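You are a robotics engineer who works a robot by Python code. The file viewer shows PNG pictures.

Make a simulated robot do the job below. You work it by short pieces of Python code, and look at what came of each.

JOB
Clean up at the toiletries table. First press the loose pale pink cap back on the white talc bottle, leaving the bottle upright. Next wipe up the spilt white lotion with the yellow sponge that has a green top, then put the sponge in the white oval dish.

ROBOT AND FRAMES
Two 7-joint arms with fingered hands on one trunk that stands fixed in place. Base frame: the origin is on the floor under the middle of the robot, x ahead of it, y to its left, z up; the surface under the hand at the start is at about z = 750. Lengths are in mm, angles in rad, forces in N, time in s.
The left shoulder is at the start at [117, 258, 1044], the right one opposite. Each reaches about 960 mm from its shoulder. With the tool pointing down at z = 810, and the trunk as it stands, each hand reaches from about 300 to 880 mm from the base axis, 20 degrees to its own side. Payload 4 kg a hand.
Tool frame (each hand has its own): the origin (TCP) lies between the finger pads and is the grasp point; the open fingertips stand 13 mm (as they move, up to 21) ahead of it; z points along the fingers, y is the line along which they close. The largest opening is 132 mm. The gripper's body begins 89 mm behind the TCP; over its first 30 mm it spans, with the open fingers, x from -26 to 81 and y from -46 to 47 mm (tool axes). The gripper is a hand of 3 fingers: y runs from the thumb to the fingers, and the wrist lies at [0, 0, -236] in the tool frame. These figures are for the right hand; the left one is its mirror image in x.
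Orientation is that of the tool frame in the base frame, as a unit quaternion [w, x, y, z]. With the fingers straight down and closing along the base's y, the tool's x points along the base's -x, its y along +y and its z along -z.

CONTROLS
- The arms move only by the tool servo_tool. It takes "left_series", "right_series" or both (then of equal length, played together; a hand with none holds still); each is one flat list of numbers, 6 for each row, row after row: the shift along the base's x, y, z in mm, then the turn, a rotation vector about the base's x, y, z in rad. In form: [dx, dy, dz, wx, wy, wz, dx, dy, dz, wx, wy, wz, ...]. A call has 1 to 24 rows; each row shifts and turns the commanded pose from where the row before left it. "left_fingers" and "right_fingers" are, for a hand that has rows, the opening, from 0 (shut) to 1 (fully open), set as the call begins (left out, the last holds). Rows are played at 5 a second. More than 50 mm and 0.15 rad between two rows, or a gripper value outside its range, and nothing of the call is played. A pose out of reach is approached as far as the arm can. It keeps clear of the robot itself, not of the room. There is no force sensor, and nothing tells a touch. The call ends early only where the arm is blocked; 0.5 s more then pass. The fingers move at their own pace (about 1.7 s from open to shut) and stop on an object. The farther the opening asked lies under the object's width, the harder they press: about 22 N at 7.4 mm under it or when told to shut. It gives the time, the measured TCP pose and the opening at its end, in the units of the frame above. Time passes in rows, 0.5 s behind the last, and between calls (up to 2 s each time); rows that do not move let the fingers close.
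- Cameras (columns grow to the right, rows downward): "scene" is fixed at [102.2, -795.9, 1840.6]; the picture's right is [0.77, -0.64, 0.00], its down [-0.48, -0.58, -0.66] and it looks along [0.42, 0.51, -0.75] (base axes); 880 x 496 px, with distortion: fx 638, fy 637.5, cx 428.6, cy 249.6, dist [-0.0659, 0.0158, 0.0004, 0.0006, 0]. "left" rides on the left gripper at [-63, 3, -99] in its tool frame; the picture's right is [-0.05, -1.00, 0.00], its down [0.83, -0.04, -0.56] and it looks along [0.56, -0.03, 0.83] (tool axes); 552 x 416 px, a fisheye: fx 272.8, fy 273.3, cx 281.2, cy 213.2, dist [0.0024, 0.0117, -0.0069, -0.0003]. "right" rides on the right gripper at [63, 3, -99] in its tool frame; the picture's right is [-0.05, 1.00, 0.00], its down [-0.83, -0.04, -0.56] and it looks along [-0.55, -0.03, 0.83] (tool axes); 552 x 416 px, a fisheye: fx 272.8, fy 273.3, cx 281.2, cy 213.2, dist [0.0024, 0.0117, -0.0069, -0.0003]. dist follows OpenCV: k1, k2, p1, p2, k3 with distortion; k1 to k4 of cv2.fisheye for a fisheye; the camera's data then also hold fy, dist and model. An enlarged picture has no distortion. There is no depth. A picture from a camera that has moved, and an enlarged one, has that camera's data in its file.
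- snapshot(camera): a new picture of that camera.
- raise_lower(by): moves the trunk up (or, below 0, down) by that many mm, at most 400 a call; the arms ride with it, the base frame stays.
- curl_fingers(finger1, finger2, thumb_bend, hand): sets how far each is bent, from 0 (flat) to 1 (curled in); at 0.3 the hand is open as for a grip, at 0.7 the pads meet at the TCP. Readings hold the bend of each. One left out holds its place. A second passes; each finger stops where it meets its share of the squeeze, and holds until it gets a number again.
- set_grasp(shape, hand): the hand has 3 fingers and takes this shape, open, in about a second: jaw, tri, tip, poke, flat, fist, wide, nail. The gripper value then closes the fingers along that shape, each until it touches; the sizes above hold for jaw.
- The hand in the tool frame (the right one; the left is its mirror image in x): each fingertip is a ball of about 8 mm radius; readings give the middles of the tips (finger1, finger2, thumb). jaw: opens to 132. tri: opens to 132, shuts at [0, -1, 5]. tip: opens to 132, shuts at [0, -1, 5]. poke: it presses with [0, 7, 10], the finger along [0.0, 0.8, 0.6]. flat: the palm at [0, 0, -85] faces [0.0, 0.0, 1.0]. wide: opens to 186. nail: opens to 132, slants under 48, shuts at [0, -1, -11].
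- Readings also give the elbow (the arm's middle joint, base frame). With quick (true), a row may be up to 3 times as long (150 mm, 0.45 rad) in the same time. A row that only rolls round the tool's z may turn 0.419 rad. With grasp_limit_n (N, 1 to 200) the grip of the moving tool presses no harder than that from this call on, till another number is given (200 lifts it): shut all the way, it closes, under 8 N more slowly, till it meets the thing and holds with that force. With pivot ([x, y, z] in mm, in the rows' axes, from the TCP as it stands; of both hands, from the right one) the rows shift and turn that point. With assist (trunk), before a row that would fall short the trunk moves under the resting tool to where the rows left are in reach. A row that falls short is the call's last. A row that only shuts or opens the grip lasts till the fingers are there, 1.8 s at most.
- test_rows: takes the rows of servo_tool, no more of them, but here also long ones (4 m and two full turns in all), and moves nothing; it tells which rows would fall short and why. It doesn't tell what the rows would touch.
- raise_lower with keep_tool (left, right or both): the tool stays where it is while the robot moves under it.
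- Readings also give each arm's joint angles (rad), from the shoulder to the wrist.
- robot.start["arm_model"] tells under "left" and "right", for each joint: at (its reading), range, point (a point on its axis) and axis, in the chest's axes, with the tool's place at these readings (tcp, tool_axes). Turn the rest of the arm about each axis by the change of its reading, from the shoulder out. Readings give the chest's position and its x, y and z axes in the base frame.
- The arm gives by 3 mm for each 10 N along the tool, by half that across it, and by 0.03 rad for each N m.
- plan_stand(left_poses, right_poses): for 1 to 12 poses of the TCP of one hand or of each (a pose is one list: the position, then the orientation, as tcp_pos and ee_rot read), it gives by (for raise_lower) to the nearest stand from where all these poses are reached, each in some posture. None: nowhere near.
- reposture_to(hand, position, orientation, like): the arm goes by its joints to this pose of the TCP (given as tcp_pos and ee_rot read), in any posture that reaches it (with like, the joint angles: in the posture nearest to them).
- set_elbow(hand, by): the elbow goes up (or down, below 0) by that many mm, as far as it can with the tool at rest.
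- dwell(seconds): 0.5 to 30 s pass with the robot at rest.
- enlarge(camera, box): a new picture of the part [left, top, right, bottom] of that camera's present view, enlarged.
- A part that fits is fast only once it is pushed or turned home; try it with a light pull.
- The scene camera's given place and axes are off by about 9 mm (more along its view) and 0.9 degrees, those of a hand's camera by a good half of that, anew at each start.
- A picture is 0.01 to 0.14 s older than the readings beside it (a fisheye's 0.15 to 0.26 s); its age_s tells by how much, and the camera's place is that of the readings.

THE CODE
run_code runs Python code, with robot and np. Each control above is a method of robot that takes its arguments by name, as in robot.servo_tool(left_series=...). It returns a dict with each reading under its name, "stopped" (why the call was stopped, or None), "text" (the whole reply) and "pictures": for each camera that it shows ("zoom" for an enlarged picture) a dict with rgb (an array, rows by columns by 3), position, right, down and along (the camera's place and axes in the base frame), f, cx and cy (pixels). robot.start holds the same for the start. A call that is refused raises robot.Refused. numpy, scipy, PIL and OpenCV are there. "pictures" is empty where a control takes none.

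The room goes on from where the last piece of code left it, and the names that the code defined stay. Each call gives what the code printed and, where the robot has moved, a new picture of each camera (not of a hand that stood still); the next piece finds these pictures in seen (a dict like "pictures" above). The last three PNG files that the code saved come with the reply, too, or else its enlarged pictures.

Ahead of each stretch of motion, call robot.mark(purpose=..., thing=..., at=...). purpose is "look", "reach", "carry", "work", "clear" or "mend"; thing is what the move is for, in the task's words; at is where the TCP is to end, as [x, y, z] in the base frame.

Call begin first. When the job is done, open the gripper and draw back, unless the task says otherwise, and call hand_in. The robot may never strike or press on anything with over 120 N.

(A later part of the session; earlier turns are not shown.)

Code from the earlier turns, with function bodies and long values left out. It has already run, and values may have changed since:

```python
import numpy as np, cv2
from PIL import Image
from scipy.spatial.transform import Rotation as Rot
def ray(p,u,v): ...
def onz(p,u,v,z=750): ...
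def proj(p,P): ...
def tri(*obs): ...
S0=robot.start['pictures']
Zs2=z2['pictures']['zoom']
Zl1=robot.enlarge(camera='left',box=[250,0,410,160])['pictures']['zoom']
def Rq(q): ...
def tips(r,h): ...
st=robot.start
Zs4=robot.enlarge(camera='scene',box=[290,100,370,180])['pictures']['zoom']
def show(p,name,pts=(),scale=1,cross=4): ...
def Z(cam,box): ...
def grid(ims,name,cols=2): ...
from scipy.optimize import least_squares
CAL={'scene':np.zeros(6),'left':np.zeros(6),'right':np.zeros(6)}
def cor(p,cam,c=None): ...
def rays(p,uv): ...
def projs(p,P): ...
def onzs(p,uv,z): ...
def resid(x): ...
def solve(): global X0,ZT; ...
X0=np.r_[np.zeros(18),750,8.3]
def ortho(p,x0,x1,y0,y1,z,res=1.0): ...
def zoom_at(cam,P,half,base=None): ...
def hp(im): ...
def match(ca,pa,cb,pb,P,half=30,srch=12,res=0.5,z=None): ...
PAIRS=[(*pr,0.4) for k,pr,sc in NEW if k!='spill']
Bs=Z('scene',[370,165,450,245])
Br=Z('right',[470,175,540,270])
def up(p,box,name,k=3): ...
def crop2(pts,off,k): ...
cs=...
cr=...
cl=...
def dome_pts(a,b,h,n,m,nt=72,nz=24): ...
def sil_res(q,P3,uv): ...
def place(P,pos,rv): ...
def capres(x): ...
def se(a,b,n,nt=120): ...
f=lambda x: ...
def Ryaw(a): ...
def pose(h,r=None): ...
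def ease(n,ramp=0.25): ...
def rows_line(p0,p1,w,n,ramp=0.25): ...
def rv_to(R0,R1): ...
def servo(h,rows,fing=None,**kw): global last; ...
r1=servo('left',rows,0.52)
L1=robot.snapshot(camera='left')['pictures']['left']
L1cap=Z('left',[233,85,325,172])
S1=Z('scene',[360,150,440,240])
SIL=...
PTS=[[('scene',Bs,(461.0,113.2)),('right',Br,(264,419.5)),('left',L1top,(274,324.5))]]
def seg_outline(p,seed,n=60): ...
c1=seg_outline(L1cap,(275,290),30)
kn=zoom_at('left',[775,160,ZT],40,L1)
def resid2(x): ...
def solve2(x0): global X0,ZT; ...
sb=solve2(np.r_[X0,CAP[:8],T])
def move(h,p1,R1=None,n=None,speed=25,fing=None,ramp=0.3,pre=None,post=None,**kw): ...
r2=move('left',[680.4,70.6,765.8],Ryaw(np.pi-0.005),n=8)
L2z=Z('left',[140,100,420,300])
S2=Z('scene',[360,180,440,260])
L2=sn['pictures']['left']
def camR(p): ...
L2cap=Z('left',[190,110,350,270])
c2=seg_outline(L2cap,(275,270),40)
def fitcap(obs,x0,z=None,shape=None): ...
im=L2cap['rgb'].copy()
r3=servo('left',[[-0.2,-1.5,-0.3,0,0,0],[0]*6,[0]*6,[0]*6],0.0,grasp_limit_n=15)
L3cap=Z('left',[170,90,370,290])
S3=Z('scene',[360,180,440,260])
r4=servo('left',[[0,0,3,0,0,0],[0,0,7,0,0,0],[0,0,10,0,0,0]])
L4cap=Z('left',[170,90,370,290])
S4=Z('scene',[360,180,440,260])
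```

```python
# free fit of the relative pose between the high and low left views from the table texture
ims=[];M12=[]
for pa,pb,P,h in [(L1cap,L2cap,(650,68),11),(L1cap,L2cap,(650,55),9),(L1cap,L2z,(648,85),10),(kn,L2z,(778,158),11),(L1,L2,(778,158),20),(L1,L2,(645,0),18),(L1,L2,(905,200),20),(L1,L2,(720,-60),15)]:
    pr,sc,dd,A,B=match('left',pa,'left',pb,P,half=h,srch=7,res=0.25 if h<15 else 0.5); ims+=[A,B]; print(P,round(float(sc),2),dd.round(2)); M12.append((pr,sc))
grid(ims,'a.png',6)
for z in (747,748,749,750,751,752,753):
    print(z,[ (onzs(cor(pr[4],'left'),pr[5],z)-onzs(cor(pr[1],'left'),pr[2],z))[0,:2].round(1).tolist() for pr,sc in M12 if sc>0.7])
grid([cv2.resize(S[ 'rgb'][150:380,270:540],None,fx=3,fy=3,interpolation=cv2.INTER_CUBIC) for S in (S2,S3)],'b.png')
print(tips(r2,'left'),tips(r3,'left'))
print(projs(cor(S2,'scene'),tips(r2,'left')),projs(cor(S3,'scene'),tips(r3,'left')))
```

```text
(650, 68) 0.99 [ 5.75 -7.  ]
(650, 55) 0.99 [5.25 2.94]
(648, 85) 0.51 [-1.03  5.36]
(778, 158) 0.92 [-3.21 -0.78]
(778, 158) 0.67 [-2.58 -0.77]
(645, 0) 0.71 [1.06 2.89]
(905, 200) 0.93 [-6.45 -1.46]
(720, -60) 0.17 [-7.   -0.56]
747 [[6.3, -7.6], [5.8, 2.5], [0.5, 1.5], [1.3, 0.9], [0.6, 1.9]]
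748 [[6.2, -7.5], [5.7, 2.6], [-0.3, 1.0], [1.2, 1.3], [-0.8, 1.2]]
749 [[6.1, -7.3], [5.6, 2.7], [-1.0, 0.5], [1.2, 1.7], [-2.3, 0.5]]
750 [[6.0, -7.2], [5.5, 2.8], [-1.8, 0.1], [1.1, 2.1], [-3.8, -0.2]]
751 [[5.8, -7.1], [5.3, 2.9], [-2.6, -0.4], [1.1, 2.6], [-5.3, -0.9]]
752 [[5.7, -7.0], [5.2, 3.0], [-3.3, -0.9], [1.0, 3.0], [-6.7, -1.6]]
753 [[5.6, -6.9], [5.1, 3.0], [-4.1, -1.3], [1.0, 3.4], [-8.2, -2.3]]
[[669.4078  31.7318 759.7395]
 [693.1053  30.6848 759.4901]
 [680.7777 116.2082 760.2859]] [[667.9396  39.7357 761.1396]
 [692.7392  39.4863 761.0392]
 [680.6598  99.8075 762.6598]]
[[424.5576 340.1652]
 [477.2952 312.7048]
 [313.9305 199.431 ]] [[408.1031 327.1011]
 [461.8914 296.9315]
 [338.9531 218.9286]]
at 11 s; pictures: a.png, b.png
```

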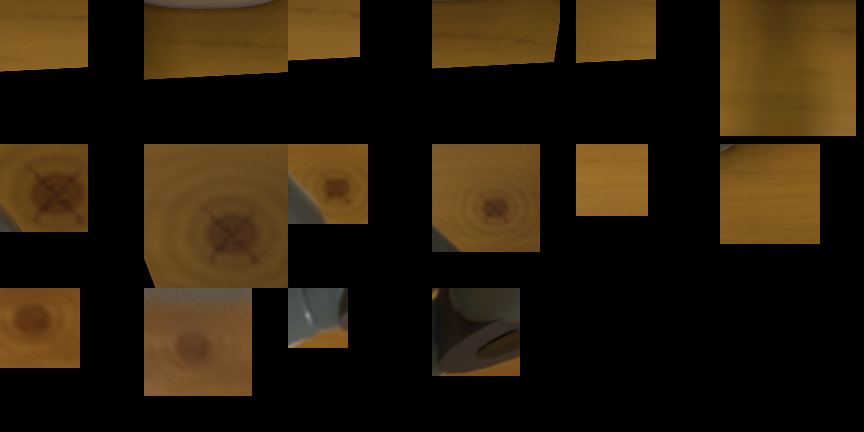

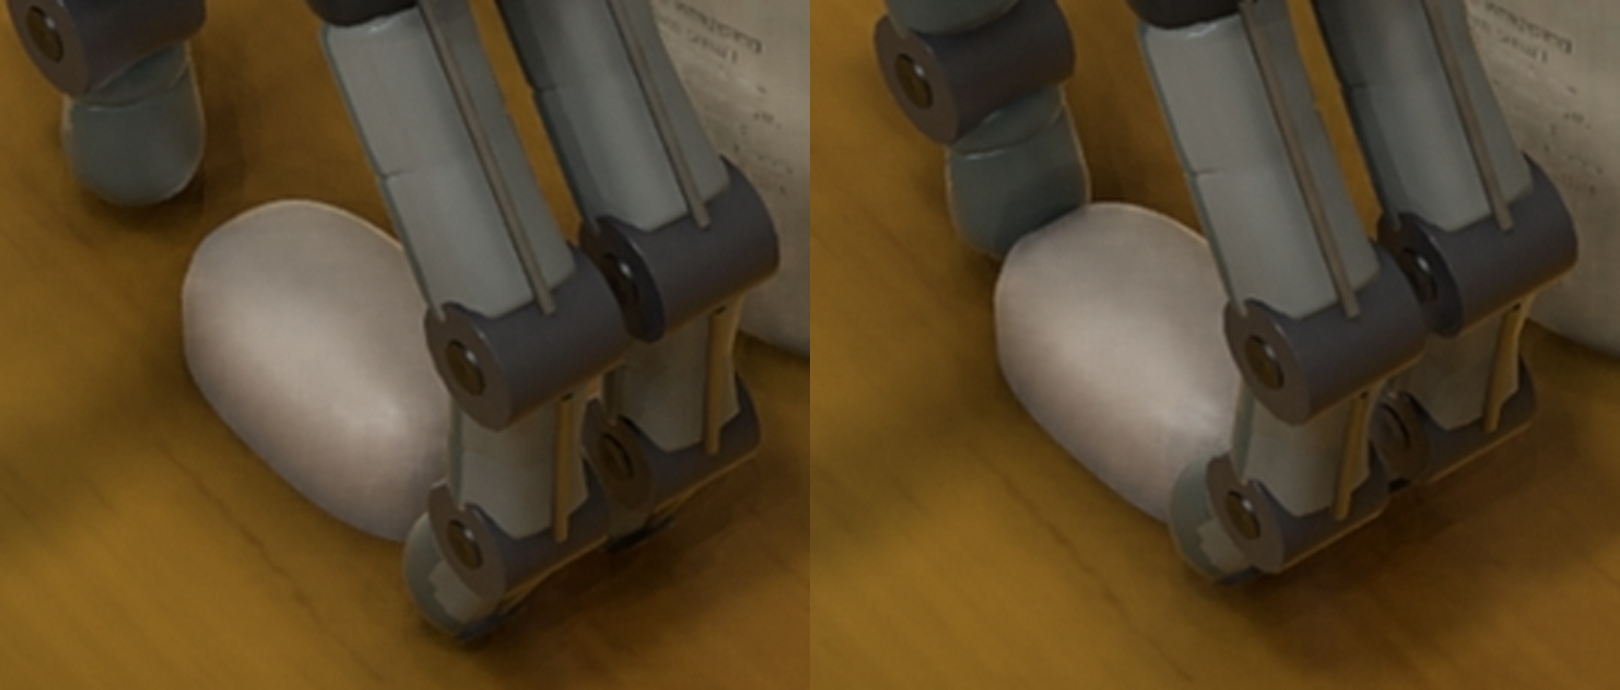

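```python
robot.mark(purpose='mend',thing='pale pink cap',at=[680.2,69.8,773])
servo('left',[[0,0,-4,0,0,0],[0,0,-4,0,0,0]])
r5=servo('left',[[0,0,-1,0,0,0],[0,0,-2,0,0,0],[0,0,-2,0,0,0]],0.55)
L5=robot.snapshot(camera='left')['pictures']['left']
L5cap=Z('left',[170,90,370,290]); S5=Z('scene',[360,180,440,260])
Image.fromarray(L5cap['rgb']).save('a.png');Image.fromarray(S5['rgb']).save('b.png')
```

```text
t 11.5 stopped None left [681.1  69.8 778.9] rv [ 0.     -0.0031  3.1396] w 11.6 tips [[-11.6, 12.6, 5.0], [11.6, 13.3, 4.9], [-0.4, -7.9, 0.3]] j [2.082, 0.375, -1.918, 1.22, -1.318, 1.361, 2.358]
t 12.6 stopped None left [680.2  70.1 771.6] rv [ 0.     -0.0063  3.1396] w 75.0 tips [[-11.4, 44.1, 5.8], [12.6, 43.6, 5.4], [0.8, -50.1, 3.5]] j [2.072, 0.374, -1.923, 1.218, -1.325, 1.353, 2.361]
at 13 s; pictures: scene, left, a.png, b.png
```

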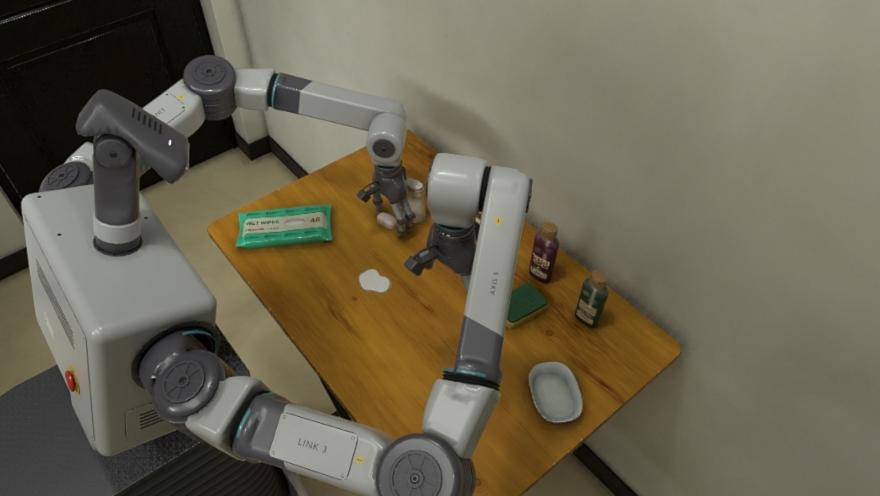

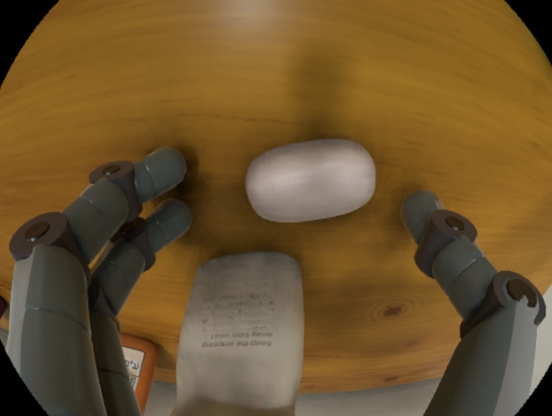

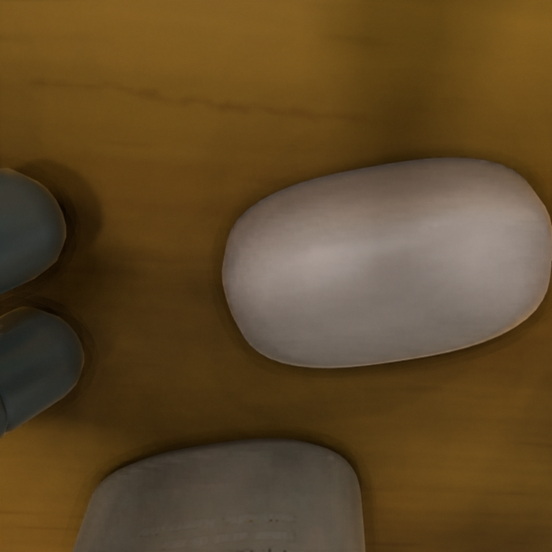

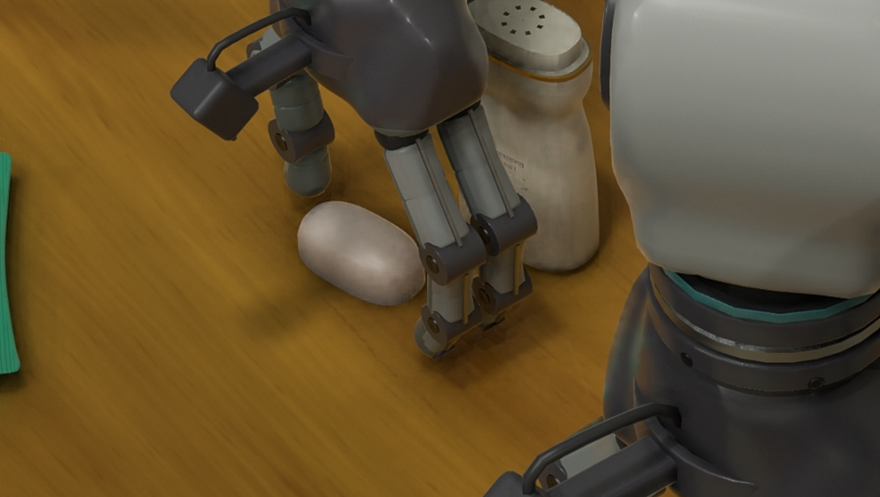

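```python
L5cap=Z('left',[230,100,395,265]); c5=seg_outline(L5cap,(275,270),50)
L5kn=zoom_at('left',[778,160,748],45,L5); L5cr=zoom_at('left',[652,62,748],55,L5); L5k2=zoom_at('left',[900,195,748],30,L5)
Skn=Bs; Scr=Bs
ims=[];NP=[]
for ca,pa,cb,pb,P,h,sr in [('left',L1cap,'left',L5cr,(655,62),6,3),('left',L1cap,'left',L2cap,(655,62),6,3),('left',Zl1,'left',L5cr,(652,62),8,4),('scene',Bs,'left',L5cr,(652,62),8,4),('left',kn,'left',L5kn,(778,158),11,5),('left',kn,'left',L2z,(778,158),11,5),('left',L1,'left',L5k2,(903,195),18,7)]:
    pr,sc,dd,A,B=match(ca,pa,cb,pb,P,half=h,srch=sr,res=0.25,z=749); ims+=[cv2.normalize(A,None,0,255,cv2.NORM_MINMAX),cv2.normalize(B,None,0,255,cv2.NORM_MINMAX)]; print(P,round(float(sc),2),dd.round(2)); NP.append((pr,sc))
grid(ims,'a.png',6)
im=L5cap['rgb'].copy()
for u,v in c5: cv2.circle(im,(int(u),int(v)),1,(255,0,0),-1)
Image.fromarray(im).save('b.png')
Image.fromarray(cv2.resize(S5['rgb'][130:330,270:470],None,fx=5,fy=5,interpolation=cv2.INTER_CUBIC)).save('c.png')
print(L5['position'],L5cap['position'],L3cap['position'],L4cap['position'])
```

```text
(655, 62) 0.87 [ 0.44 -0.21]
(655, 62) 0.63 [0.96 1.18]
(652, 62) 0.82 [0.72 0.29]
(652, 62) 0.87 [-0.59 -2.52]
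(778, 158) 0.9 [2.6  1.45]
(778, 158) 0.93 [-1.01  0.55]
(903, 195) 0.74 [6.42 3.11]
[620.1  67.2 870.4] [620.1  67.2 870.4] [618.3  67.6 865.1] [619.1  66.6 883.9]
at 13 s; pictures: a.png, b.png, c.png
```

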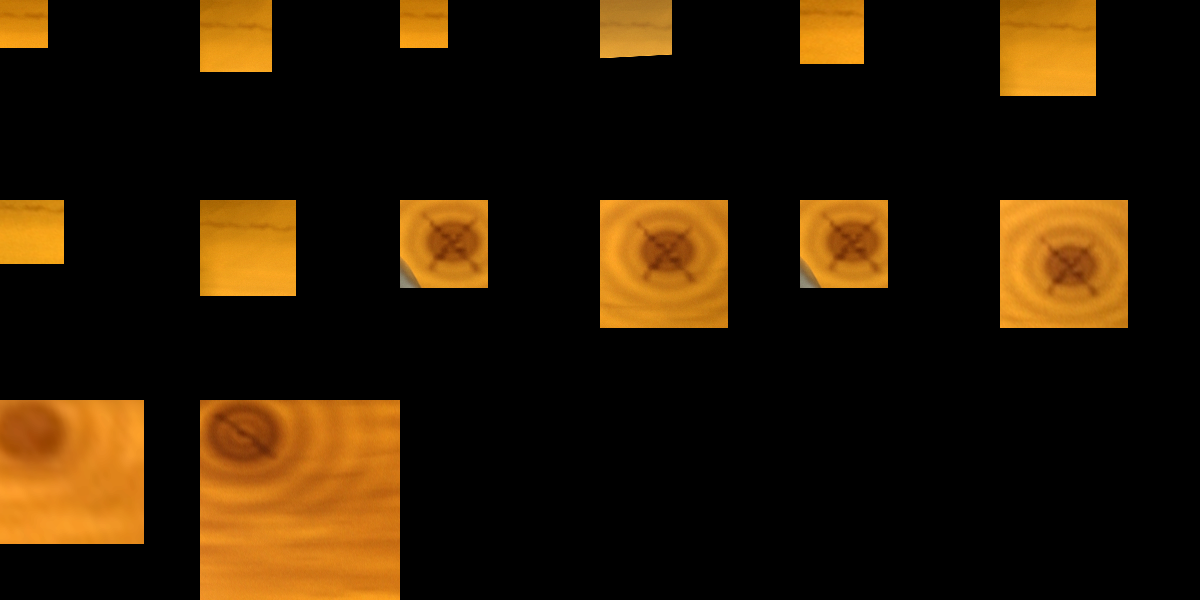

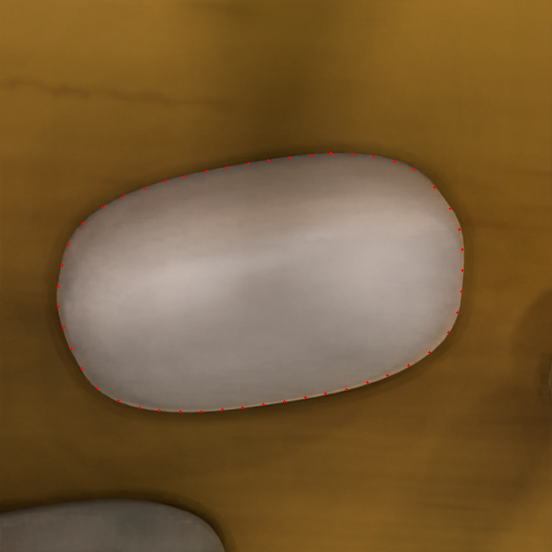

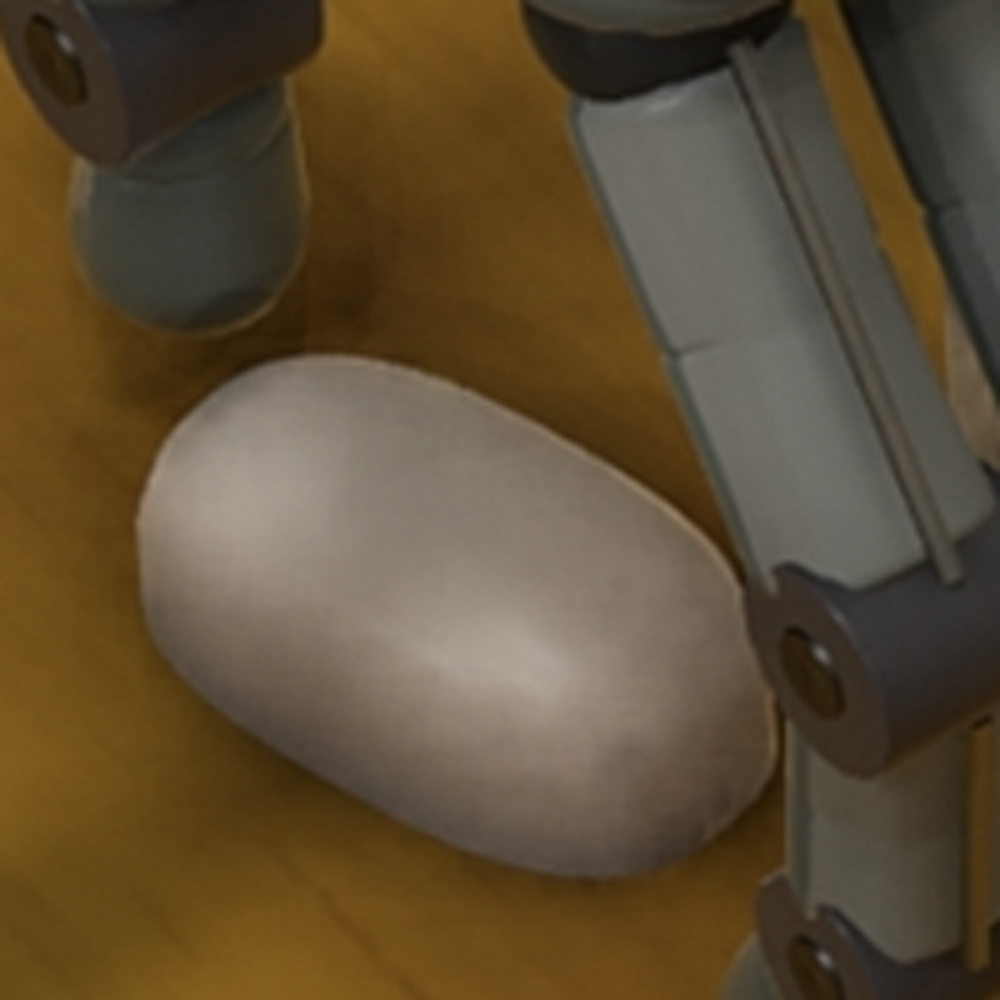

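```python
cs5=crop2([(138,520),(150,470),(190,415),(250,372),(320,353),(390,362),(470,392),(560,437),(650,492),(715,552),(742,595),(779,740),(765,785),(715,835),(660,865),(595,877),(520,868),(440,838),(350,792),(260,738),(190,683),(150,620)],(270,130),5)
MNT={}
for h,lst in (('left',[(st,S0['left']),(r1,L1),(r2,L2),(r3,L3cap),(r4,L4cap),(r5,L5)]),('right',[(st,S0['right'])])):
    t=np.mean([pose(h,r)[1].T@(c['position']-pose(h,r)[0]) for r,c in lst],0)
    Rm=Rot.from_matrix([pose(h,r)[1].T@camR(c) for r,c in lst]).mean().as_matrix()
    print(h,t,Rm.T); MNT[h]=[t,Rm]
MNT['left'][0]=np.array([-62.8,3.2,-99.0]); MNT['right'][0]=np.array([62.8,3.2,-99.0])
STN=[('left',S0['left'],st),('left',L1,r1),('left',L2,r2),('left',L5,r5),('right',S0['right'],st)]
def key(p): return tuple(np.round(p['position'],1))
def mkcam(p,cam,c,dl=None):
    R=camR(p); o=np.array(p['position'],float)
    if dl is not None: o=o+dl[:3]; R=Rot.from_rotvec(dl[3:]).as_matrix()@R
    q=dict(p); q['position']=o+R@c[:3]; q['right'],q['down'],q['along']=(R@Rot.from_rotvec(c[3:]).as_matrix()).T
    return q
def toolcam(p,cam,c):
    q=dict(p); q['position']=MNT[cam][0]; q['right'],q['down'],q['along']=MNT[cam][1].T
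    return mkcam(q,cam,c)
SILT=[]
for (cam,p,Tb,uv),(r,i) in zip(SIL,[(st,0),(st,1),(st,2),(st,0),(st,1),(st,2),(r1,0),(r1,1),(r1,2)]):
    t=np.array(r[cam+'_fingertips'][i],float); t[0]=[12,-12,0][i]*(1 if cam=='right' else -1); t[2]=[5,5,4][i]
    SILT.append((cam,p,t,uv))
PAIRS2=[p for p in PAIRS if not (p[6]==0.5 and abs(onzs(cor(p[1],p[0]),p[2],750)[0,1]+10)<3)]+[(*pr,0.3) for pr,sc in NP if sc>0.8]+[(*NP[-1][0],1.5),(*M12[6][0],1.5),(*NP[1][0],0.6)]
CO=[(0,'scene',Bs,cs),(0,'right',Br,cr),(0,'left',Zl1,cl),(0,'left',L1cap,c1),(0,'left',L2cap,c2),(1,'left',L5cap,c5),(1,'scene',S5,cs5)]
KPS=[(Zs4,0,1,(284,176)),(Zs4,0,0,(345,148)),(Zs4,0,2,(574,403)),(Zs2,4,0,(648,231)),(Zs2,4,1,(711,195)),(S1,1,2,(295,133)),(S2,2,2,(314.5,195.5)),(S5,3,2,(307.5,174))]
SK={key(c):i for i,(h,c,r) in enumerate(STN)}
def unpack(x):
    return dict(C={'scene':x[0:6],'left':x[6:12],'right':x[12:18]},zt=x[18],r=x[19],shape=x[20:25],cp=x[25:31].reshape(2,3),top=x[31:34],D=x[34:].reshape(-1,6))
def cam_of(u,p,cam):
    i=SK.get(key(p)) if cam!='scene' else None
    return mkcam(p,cam,u['C'][cam],None if i is None else u['D'][i])
def tool_of(u,i):
    h,c,r=STN[i]; q=mkcam(c,h,np.zeros(6),u['D'][i]); Rt=np.array([q['right'],q['down'],q['along']]).T@MNT[h][1].T
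    return q['position']-Rt@MNT[h][0],Rt
def resid3(x):
    u=unpack(x); out=[]
    for cam,p,t,uv in SILT:
        q=toolcam(p,cam,u['C'][cam]); out+=list((np.linalg.norm(np.cross(rays(q,uv),t-q['position']),axis=1)-u['r'])/1.2)
    for p,i,k,uv in KPS:
        o,Rt=tool_of(u,i); Tb=o+Rt@np.array(STN[i][2][STN[i][0]+'_fingertips'][k]); q=cam_of(u,p,'scene')
        out+=list((projs(q,Tb)-uv)*np.linalg.norm(Tb-q['position'])/q['f']/0.9)
    for ca,pa,ua,cb,pb,ub,s in PAIRS2:
        if 'right' in (ca,cb) and key(pb) not in SK and cb=='right': s=2.5
        out+=list(((onzs(cam_of(u,pa,ca),ua,u['zt'])-onzs(cam_of(u,pb,cb),ub,u['zt']))[:,:2]/s).ravel())
    P0=dome_pts(*u['shape'],nt=48,nz=14)
    for k,c,p,uv in CO: out+=list(sil_res(cam_of(u,p,c),place(P0,[*u['cp'][k,:2],u['zt']],[0,0,u['cp'][k,2]]),uv)/0.4)
    for c,p,uv in PTS[0]:
        q=cam_of(u,p,c); out+=list(np.cross(rays(q,uv)[0],u['top']-q['position'])/0.25)
    for i,(h,c,r) in enumerate(STN):
        o,Rt=tool_of(u,i); p,R=pose(h,r); out+=list(u['D'][i]/[.8,.8,.8,.003,.003,.003])+list((o-p)/0.8)+list(rv_to(R,Rt)/0.003)
    out+=list(x[0:6]/[7,7,15,.012,.012,.012])+list(x[6:12]/[4,4,12,.007,.007,.007])+list(x[12:18]/[4,4,12,.007,.007,.007])+[(u['zt']-750)/5,(u['r']-8.3)/0.5]
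    return np.array(out)
x0=np.r_[X0,sb.x[23:28],680.4,69.4,0,678,88,0.2,sb.x[28:31],np.zeros(30)]
xs=np.array([1,1,1,.002,.002,.002]*3+[1,1]+[1,1,1,.2,.2]+[1,1,.03]*2+[1]*3+[1,1,1,.002,.002,.002]*5)
s3=least_squares(resid3,x0,loss='soft_l1',x_scale=xs,max_nfev=25)
U=unpack(s3.x); SD=unpack(np.sqrt(np.diag(np.linalg.inv(s3.jac.T@s3.jac))))
for k in U: print(k,U[k],'\n  sd',SD[k] if k!='D' else '')
print('rms',np.sqrt(np.mean(s3.fun**2)),np.abs(s3.fun).max())
for i in range(5): o,Rt=tool_of(U,i); print(o,pose(STN[i][0],STN[i][2])[0],Rot.from_matrix(Rt@Ryaw(np.pi if 0<i<4 else 0).T).as_rotvec())
```

```text
left [-61.9125   3.0217 -98.5096] [[-0.0525 -0.9986  0.0001]
 [ 0.8307 -0.0437 -0.555 ]
 [ 0.5542 -0.0291  0.8319]]
right [ 60.5985   2.1    -99.179 ] [[-0.0528  0.9986 -0.0007]
 [-0.8298 -0.0443 -0.5563]
 [-0.5555 -0.0287  0.831 ]]
C {'scene': array([-3.9116,  4.8166, 12.3701,  0.0053, -0.0131, -0.0085]), 'left': array([ 0.9514,  0.4721, 18.1577,  0.0032,  0.0054,  0.0006]), 'right': array([ 4.1286,  2.1391,  0.4293, -0.0021, -0.002 , -0.0018])} 
  sd {'scene': array([2.6571, 2.0522, 3.0642, 0.0015, 0.0019, 0.002 ]), 'left': array([0.3714, 0.4298, 0.4635, 0.0023, 0.0023, 0.0022]), 'right': array([0.6029, 0.6106, 0.7423, 0.0025, 0.0022, 0.0025])}
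zt 750.7681737025993 
  sd 0.7891118571811103
r 8.289105865267075 
  sd 0.20380037838680948
shape [26.5392 14.8469 18.142   2.7097  4.0155] 
  sd [0.127  0.0921 0.534  0.0466 0.3163]
cp [[680.2926  69.5048  -0.0055]
 [678.7784  84.5032   0.2328]] 
  sd [[0.4743 0.4017 0.005 ]
 [0.4919 0.4273 0.0077]]
top [738.2892  57.2115 859.7506] 
  sd [0.598  0.51   0.7138]
D [[ 0.056   0.1114  0.5902 -0.      0.0009  0.0008]
 [-0.357   0.1558  0.01   -0.0004  0.0004  0.0019]
 [-1.4024 -0.826   2.3699 -0.0004  0.0009 -0.0014]
 [-0.3363  0.2686 -0.5641  0.0002  0.0018  0.0012]
 [-0.7914  0.3393 -0.5536  0.0003  0.0004 -0.0014]] 
  sd 
rms 0.5762962627523128 3.6215233696405846
[ 559.1978   83.6859 1050.9852] [ 558.2   83.1 1050.7] [ 0.0013  0.0016 -0.0007]
[670.7785  68.91   890.9253] [670.8  69.3 891.3] [ 0.0014 -0.0034 -0.0013]
[680.6813  72.9064 767.1972] [680.8  73.3 764.3] [ 0.0018  0.0012 -0.0023]
[682.3538  70.8288 770.7083] [680.2  70.1 771.6] [ 0.0027  0.0022 -0.0017]
[ 525.262  -321.0118 1010.692 ] [ 523.9 -320.2 1011.1] [ 0.0003  0.0024 -0.0014]
at 13 s; pictures: none, as the robot has not moved
```

```python
CAL.update({k:np.array(v) for k,v in U['C'].items()}); ZT=U['zt']
t=robot.test_rows(left_series=[0,0,0,0,0,0]); print(t['text']); print(t.keys())
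qt=toolcam(L5,'left',CAL['left'])
for uv in [(421,211),(166,169),(173,218)]:
    d=rays(qt,uv)[0]; print(qt['position']+d*(4.5-qt['position'][2])/d[2])
qt=toolcam(L2,'left',CAL['left'])
for uv in [(385,204),(166,169),(173,218)]:
    d=rays(qt,uv)[0]; print(qt['position']+d*(4.5-qt['position'][2])/d[2])
print(r5['left_bend'])
grid([cv2.resize(L['rgb'][120:320,60:520],None,fx=2,fy=2,interpolation=cv2.INTER_CUBIC) for L in (L2,robot.snapshot(camera='left')['pictures']['left'])],'a.png',1)
```

```text
every row is in reach
left fingertips at the last pose, as now bent (base frame): [[669.0, 26.0, 767.0], [693.0, 26.0, 766.0], [681.0, 120.0, 768.0]]
dict_keys(['stopped', 'text', 'every row is in reach', 'left fingertips at the last pose, as now bent (base frame)', 'pictures'])
[  2.0207 -61.398    4.5   ]
[-11.3162  42.2004   4.5   ]
[10.9439 42.8131  4.5   ]
[ -0.342  -43.3048   4.5   ]
[-11.3162  42.2004   4.5   ]
[10.9439 42.8131  4.5   ]
[0.48, 0.48, 0.47]
at 13 s; pictures: scene, a.png
```

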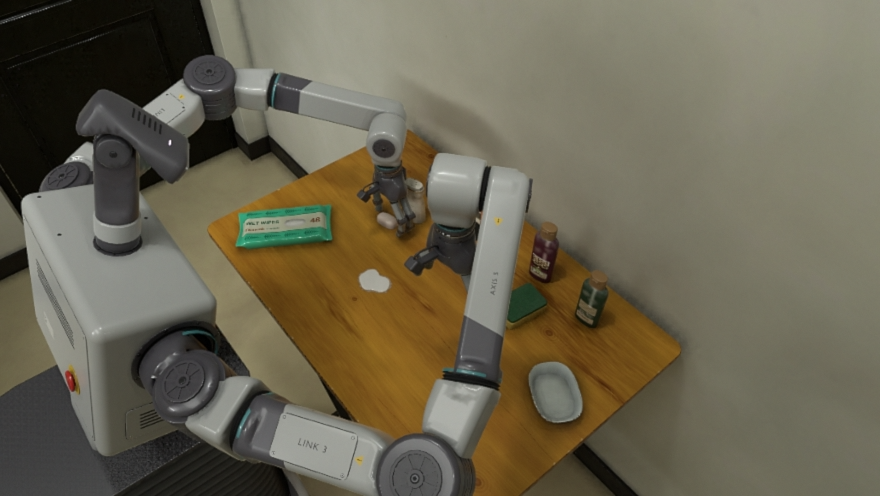

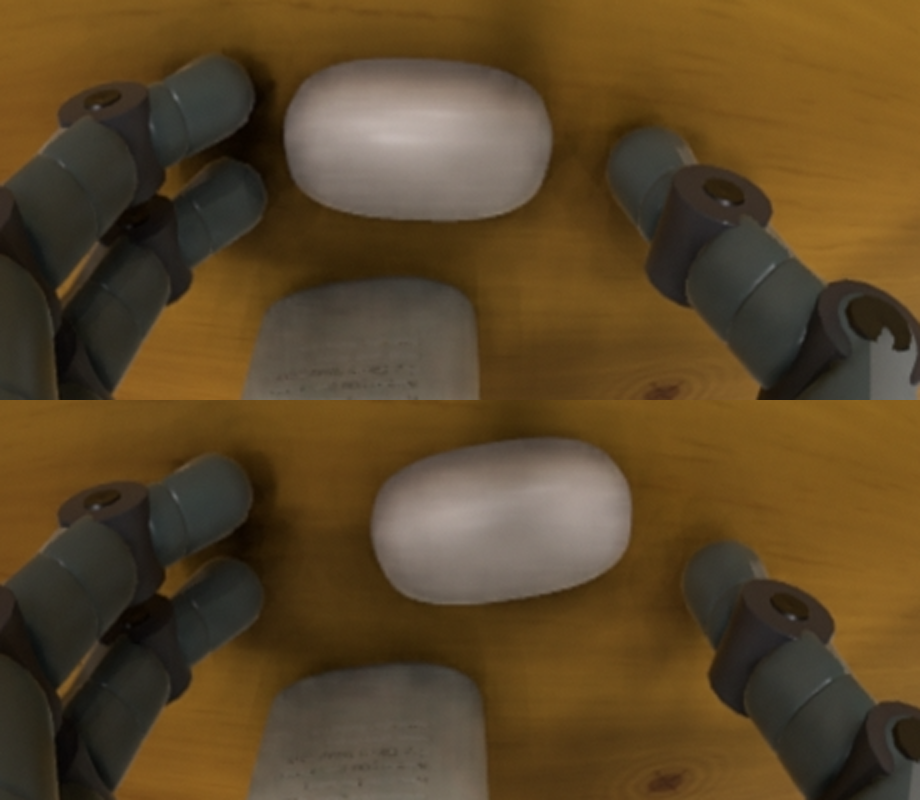

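```python
robot.mark(purpose='mend',thing='pale pink cap',at=[678.5,85.8,762.3])
w=rv_to(Ryaw(np.pi-0.002),Rot.from_rotvec(-0.018*np.array([np.cos(.233),np.sin(.233),0])).as_matrix()@Ryaw(np.pi+0.233))
d=np.array([-3.3,15.3,0])
rows=[np.r_[d*0.35+[0,0,0],w*0.3],np.r_[d*0.45+[0,0,-1.5],w*0.4],np.r_[d*0.2+[0,0,-4],w*0.3],[0,0,-3.3,0,0,0],[0]*6,[0]*6]
r6=servo('left',rows)
L6=robot.snapshot(camera='left')['pictures']['left']
L6z=Z('left',[135,100,425,300]); L6cap=Z('left',[190,110,360,280]); S6=Z('scene',[360,180,440,260])
Image.fromarray(L6z['rgb']).save('a.png');Image.fromarray(S6['rgb']).save('b.png')
c6=seg_outline(L6cap,(275,270),50)
def fit_tool(p,uv,x0,free_tilt=False):
    q=toolcam(p,'left',CAL['left']); P0=dome_pts(*U['shape'])*[1,1,-1]
    def f(x):
        r=sil_res(q,place(P0,x[:3],[x[4],x[5],x[3]]),uv)
        return np.r_[r,(x[4]-x0[4])*(1 if free_tilt else 100),(x[5]-x0[5])*(1 if free_tilt else 100)]
    s=least_squares(f,x0,loss='soft_l1',f_scale=0.15,x_scale=[1,1,1,.03,.03,.03]); print('cap in tool',s.x,'rms',np.sqrt(np.mean(s.fun**2))); return s.x
fit_tool(L6cap,c6,[0,1,13,0,0,0]); fit_tool(L2cap,c2,[0,1,13,0,0,0]); fit_tool(L5cap,c5,[-3,-15,20,-0.23,0,0])
```

```text
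t 13.9 stopped None left [676.7  84.7 764.1] rv [-0.0059 -0.0264 -2.9089] w 72.5 tips [[-11.4, 44.1, 5.8], [12.5, 43.8, 4.9], [0.3, -44.4, 4.5]] j [2.07, 0.428, -1.934, 1.264, -1.325, 1.321, 2.585]
cap in tool [ 1.498   0.2457 13.8988  0.0074  0.0001  0.    ] rms 0.09069609025842307
cap in tool [-0.1513  3.4352 16.8756 -0.001   0.0001  0.    ] rms 0.1006778761368264
cap in tool [ -3.522  -13.6103  20.0741  -0.2366  -0.       0.    ] rms 0.08782450135334122
at 14 s; pictures: scene, left, a.png, b.png
```

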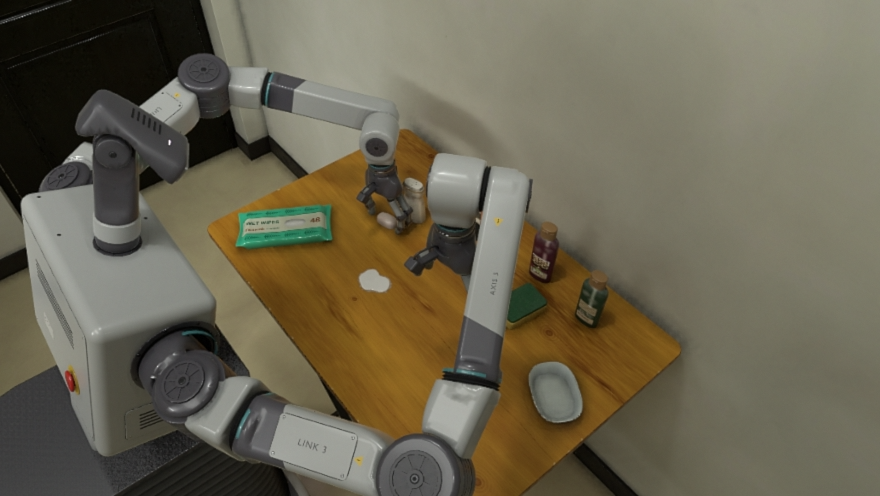

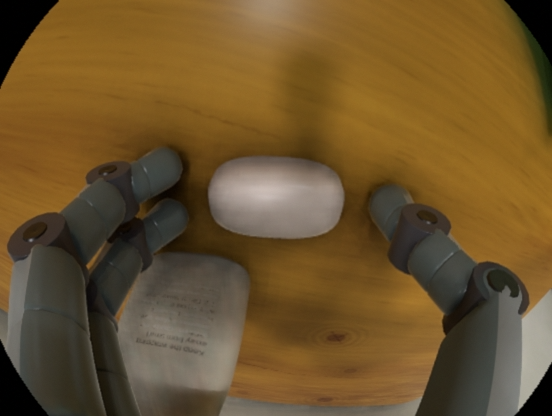

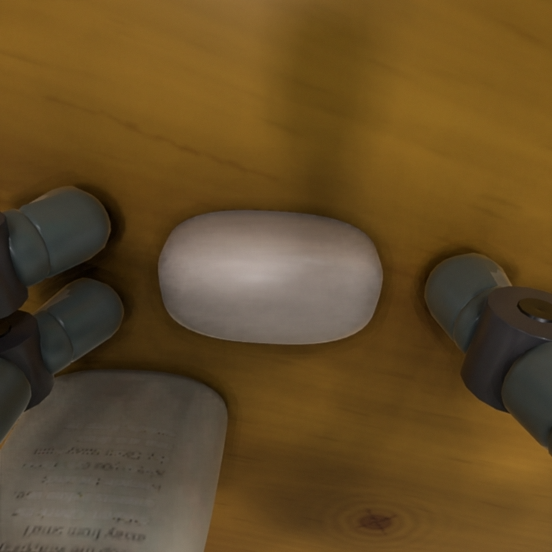

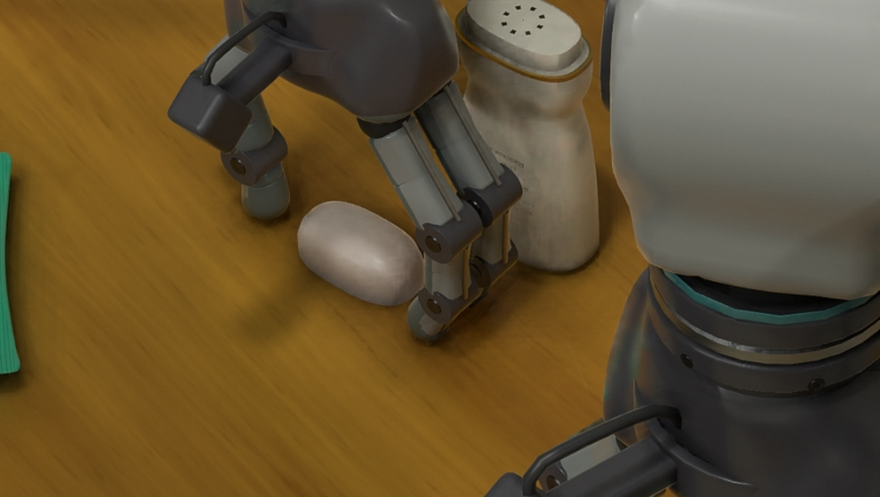

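```python
r7=servo('left',[[1.2,1.3,0.5,0,0,0],[0]*6,[0]*6,[0]*6,[0]*6],0.0,grasp_limit_n=5)
print(r7['left_bend'])
L7cap=Z('left',[170,95,380,305]); S7=Z('scene',[360,180,440,260])
Image.fromarray(L7cap['rgb']).save('a.png');Image.fromarray(S7['rgb']).save('b.png')
```

```text
t 15.4 stopped None left [679.6  87.7 764.4] rv [-0.0059 -0.0234 -2.9089] w 45.3 tips [[-11.6, 29.1, 5.2], [12.2, 29.8, 6.3], [0.1, -34.0, 3.4]] j [2.07, 0.426, -1.934, 1.258, -1.323, 1.325, 2.578]
[0.57, 0.57, 0.55]
at 15 s; pictures: scene, left, a.png, b.png
```

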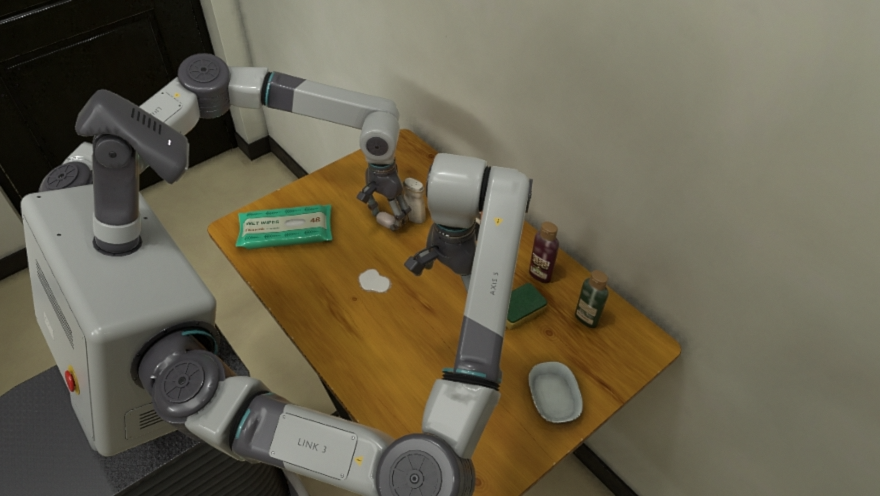

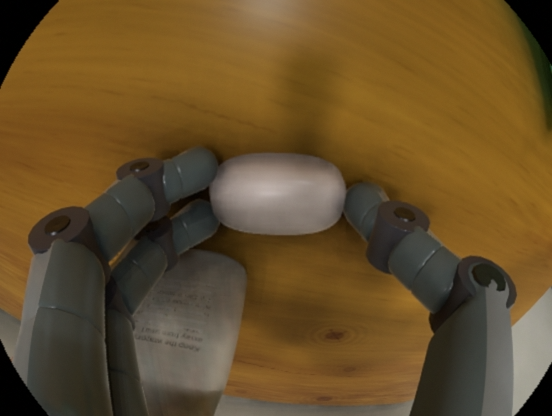

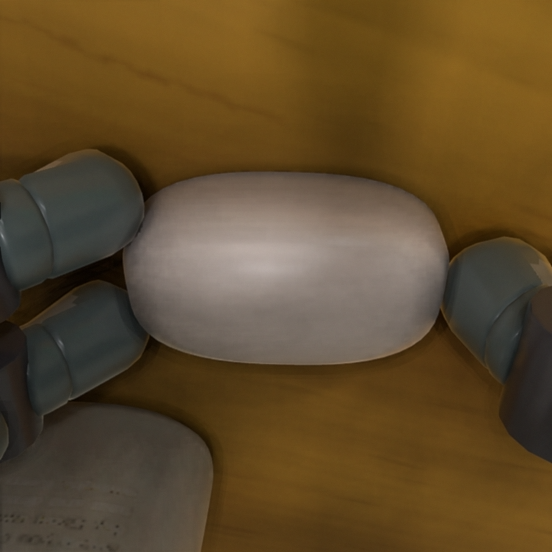

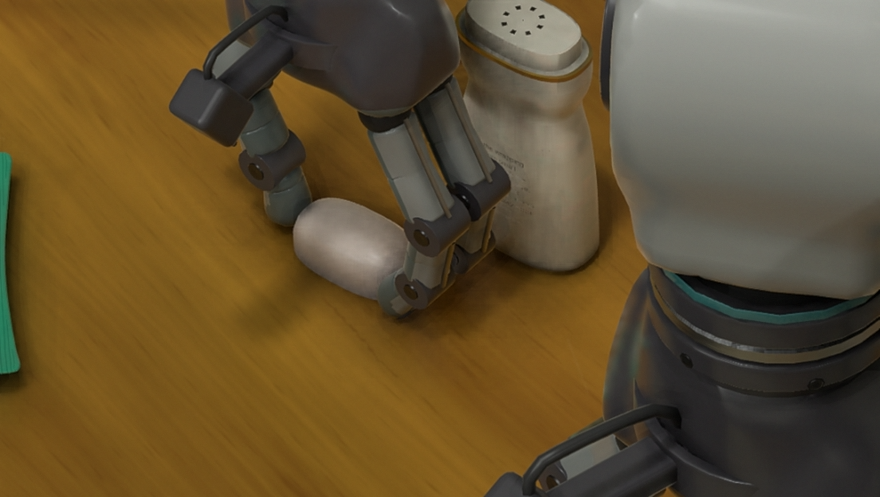

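```python
robot.mark(purpose='carry',thing='pale pink cap',at=[738,58.4,886])
r8=servo('left',[[0,0,3,0,0,0],[0,0,6,0,0,0],[0,0,8,0,0,0]])
print(r8['left_bend'])
L8cap=Z('left',[170,95,380,305]); S8=Z('scene',[360,180,440,260])
grid([L7cap,L8cap],'a.png');Image.fromarray(S8['rgb']).save('b.png')
```

```text
t 16.4 stopped None left [679.2  86.6 780.6] rv [-0.0059 -0.0293 -2.9089] w 45.4 tips [[-11.9, 29.1, 4.5], [11.9, 29.5, 5.1], [0.1, -32.7, 4.7]] j [2.091, 0.435, -1.92, 1.265, -1.314, 1.347, 2.578]
[0.57, 0.57, 0.55]
at 16 s; pictures: scene, left, a.png, b.png
```

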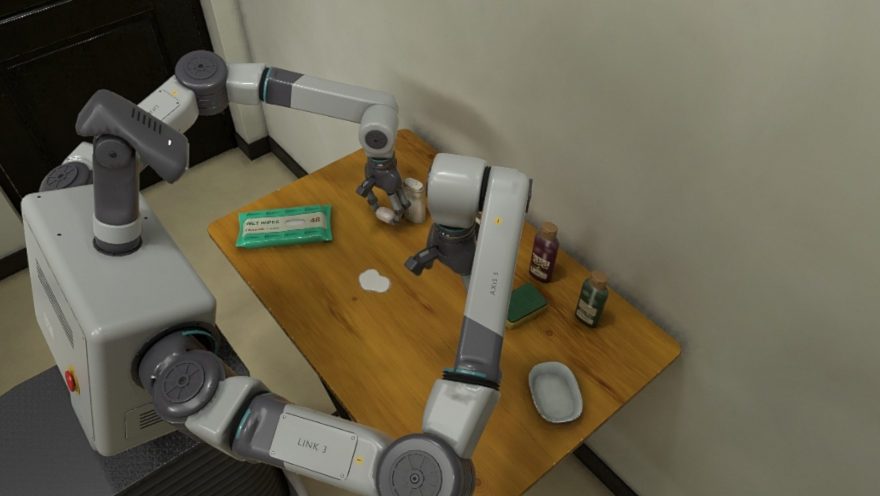

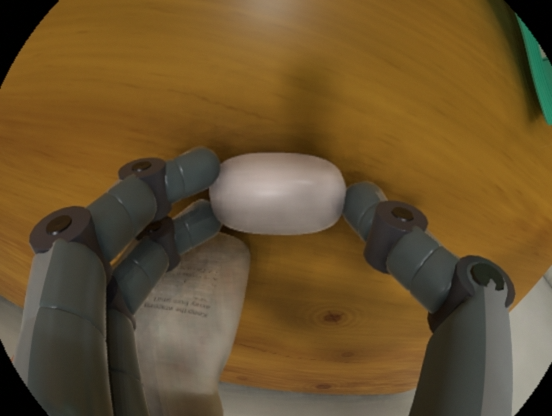

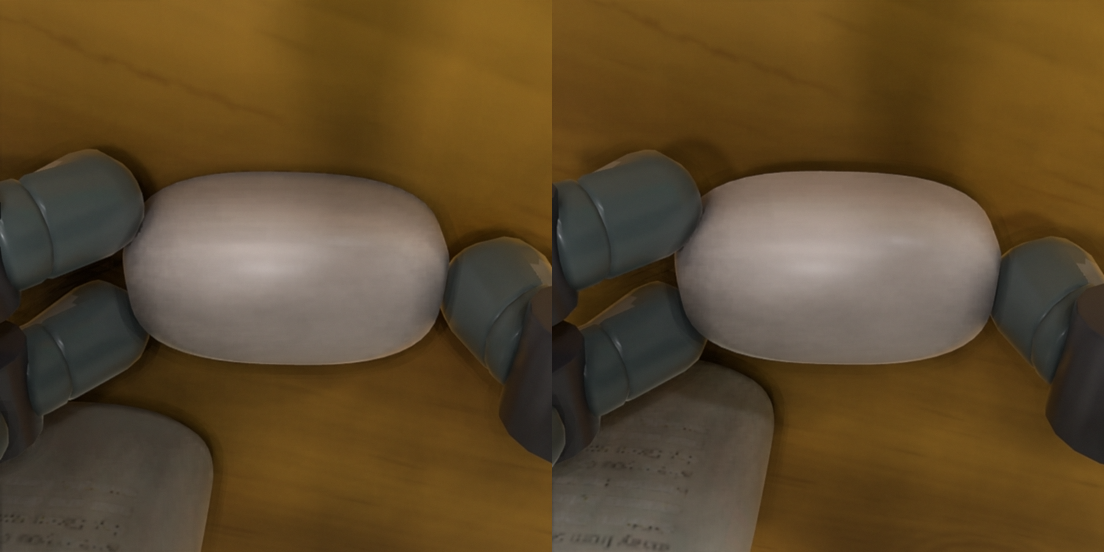

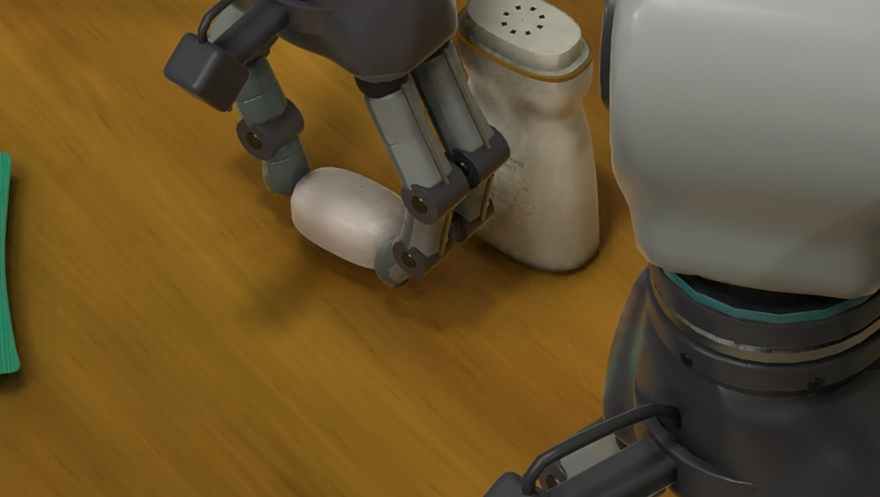

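```python
from scipy.interpolate import PchipInterpolator
def path_rows(p0,wps,n,w=np.zeros(3),ramp=0.25,wspan=(0,1)):
    P=np.array([p0]+list(wps),float); s=np.r_[0,np.cumsum(np.linalg.norm(np.diff(P,axis=0),axis=1))]
    e=ease(n,ramp); Q=PchipInterpolator(s/s[-1],P)(np.clip(e,0,1))
    a=np.clip((e-wspan[0])/(wspan[1]-wspan[0]),0,1)
    return np.c_[np.diff(Q,axis=0),np.outer(np.diff(a),w)]
p0=np.array([679.0,86.6,780.5])
rows=path_rows(p0,[(679.5,86,850),(686,83,884),(710,71,893),(738.4,56.6,888)],11,[0,0,0.007])
print(rows.round(1))
r9=servo('left',np.r_[rows,np.zeros((1,6))])
L9=robot.snapshot(camera='left')['pictures']['left']
L9cap=Z('left',[170,80,380,290]); S9=Z('scene',[375,140,455,220]); R9=Z('right',[480,215,552,300])
Image.fromarray(cv2.resize(L9cap['rgb'],None,fx=2,fy=2,interpolation=cv2.INTER_CUBIC)).save('a.png');Image.fromarray(S9['rgb']).save('b.png');Image.fromarray(R9['rgb']).save('c.png')
```

```text
[[ 0.  -0.   8.5  0.   0.   0. ]
 [ 0.  -0.  12.7  0.   0.   0. ]
 [ 0.1 -0.1 16.8  0.   0.   0. ]
 [ 0.2 -0.2 17.8  0.   0.   0. ]
 [ 0.3 -0.3 17.9  0.   0.   0. ]
 [ 2.8 -1.3 19.9  0.   0.   0. ]
 [ 6.  -2.8 12.4  0.   0.   0. ]
 [16.4 -8.2  6.2  0.   0.   0. ]
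 [15.  -7.6  0.1  0.   0.   0. ]
 [11.1 -5.6 -1.9  0.   0.   0. ]
 [ 7.5 -3.8 -2.7  0.   0.   0. ]]
t 19.0 stopped None left [737.5  55.9 886.7] rv [-0.0059 -0.0264 -2.9109] w 45.4 tips [[-11.9, 29.1, 4.5], [12.4, 29.4, 4.5], [0.1, -32.7, 4.7]] j [2.162, 0.23, -1.843, 0.878, -1.23, 1.557, 2.416]
at 19 s; pictures: scene, left, a.png, b.png, c.png
```

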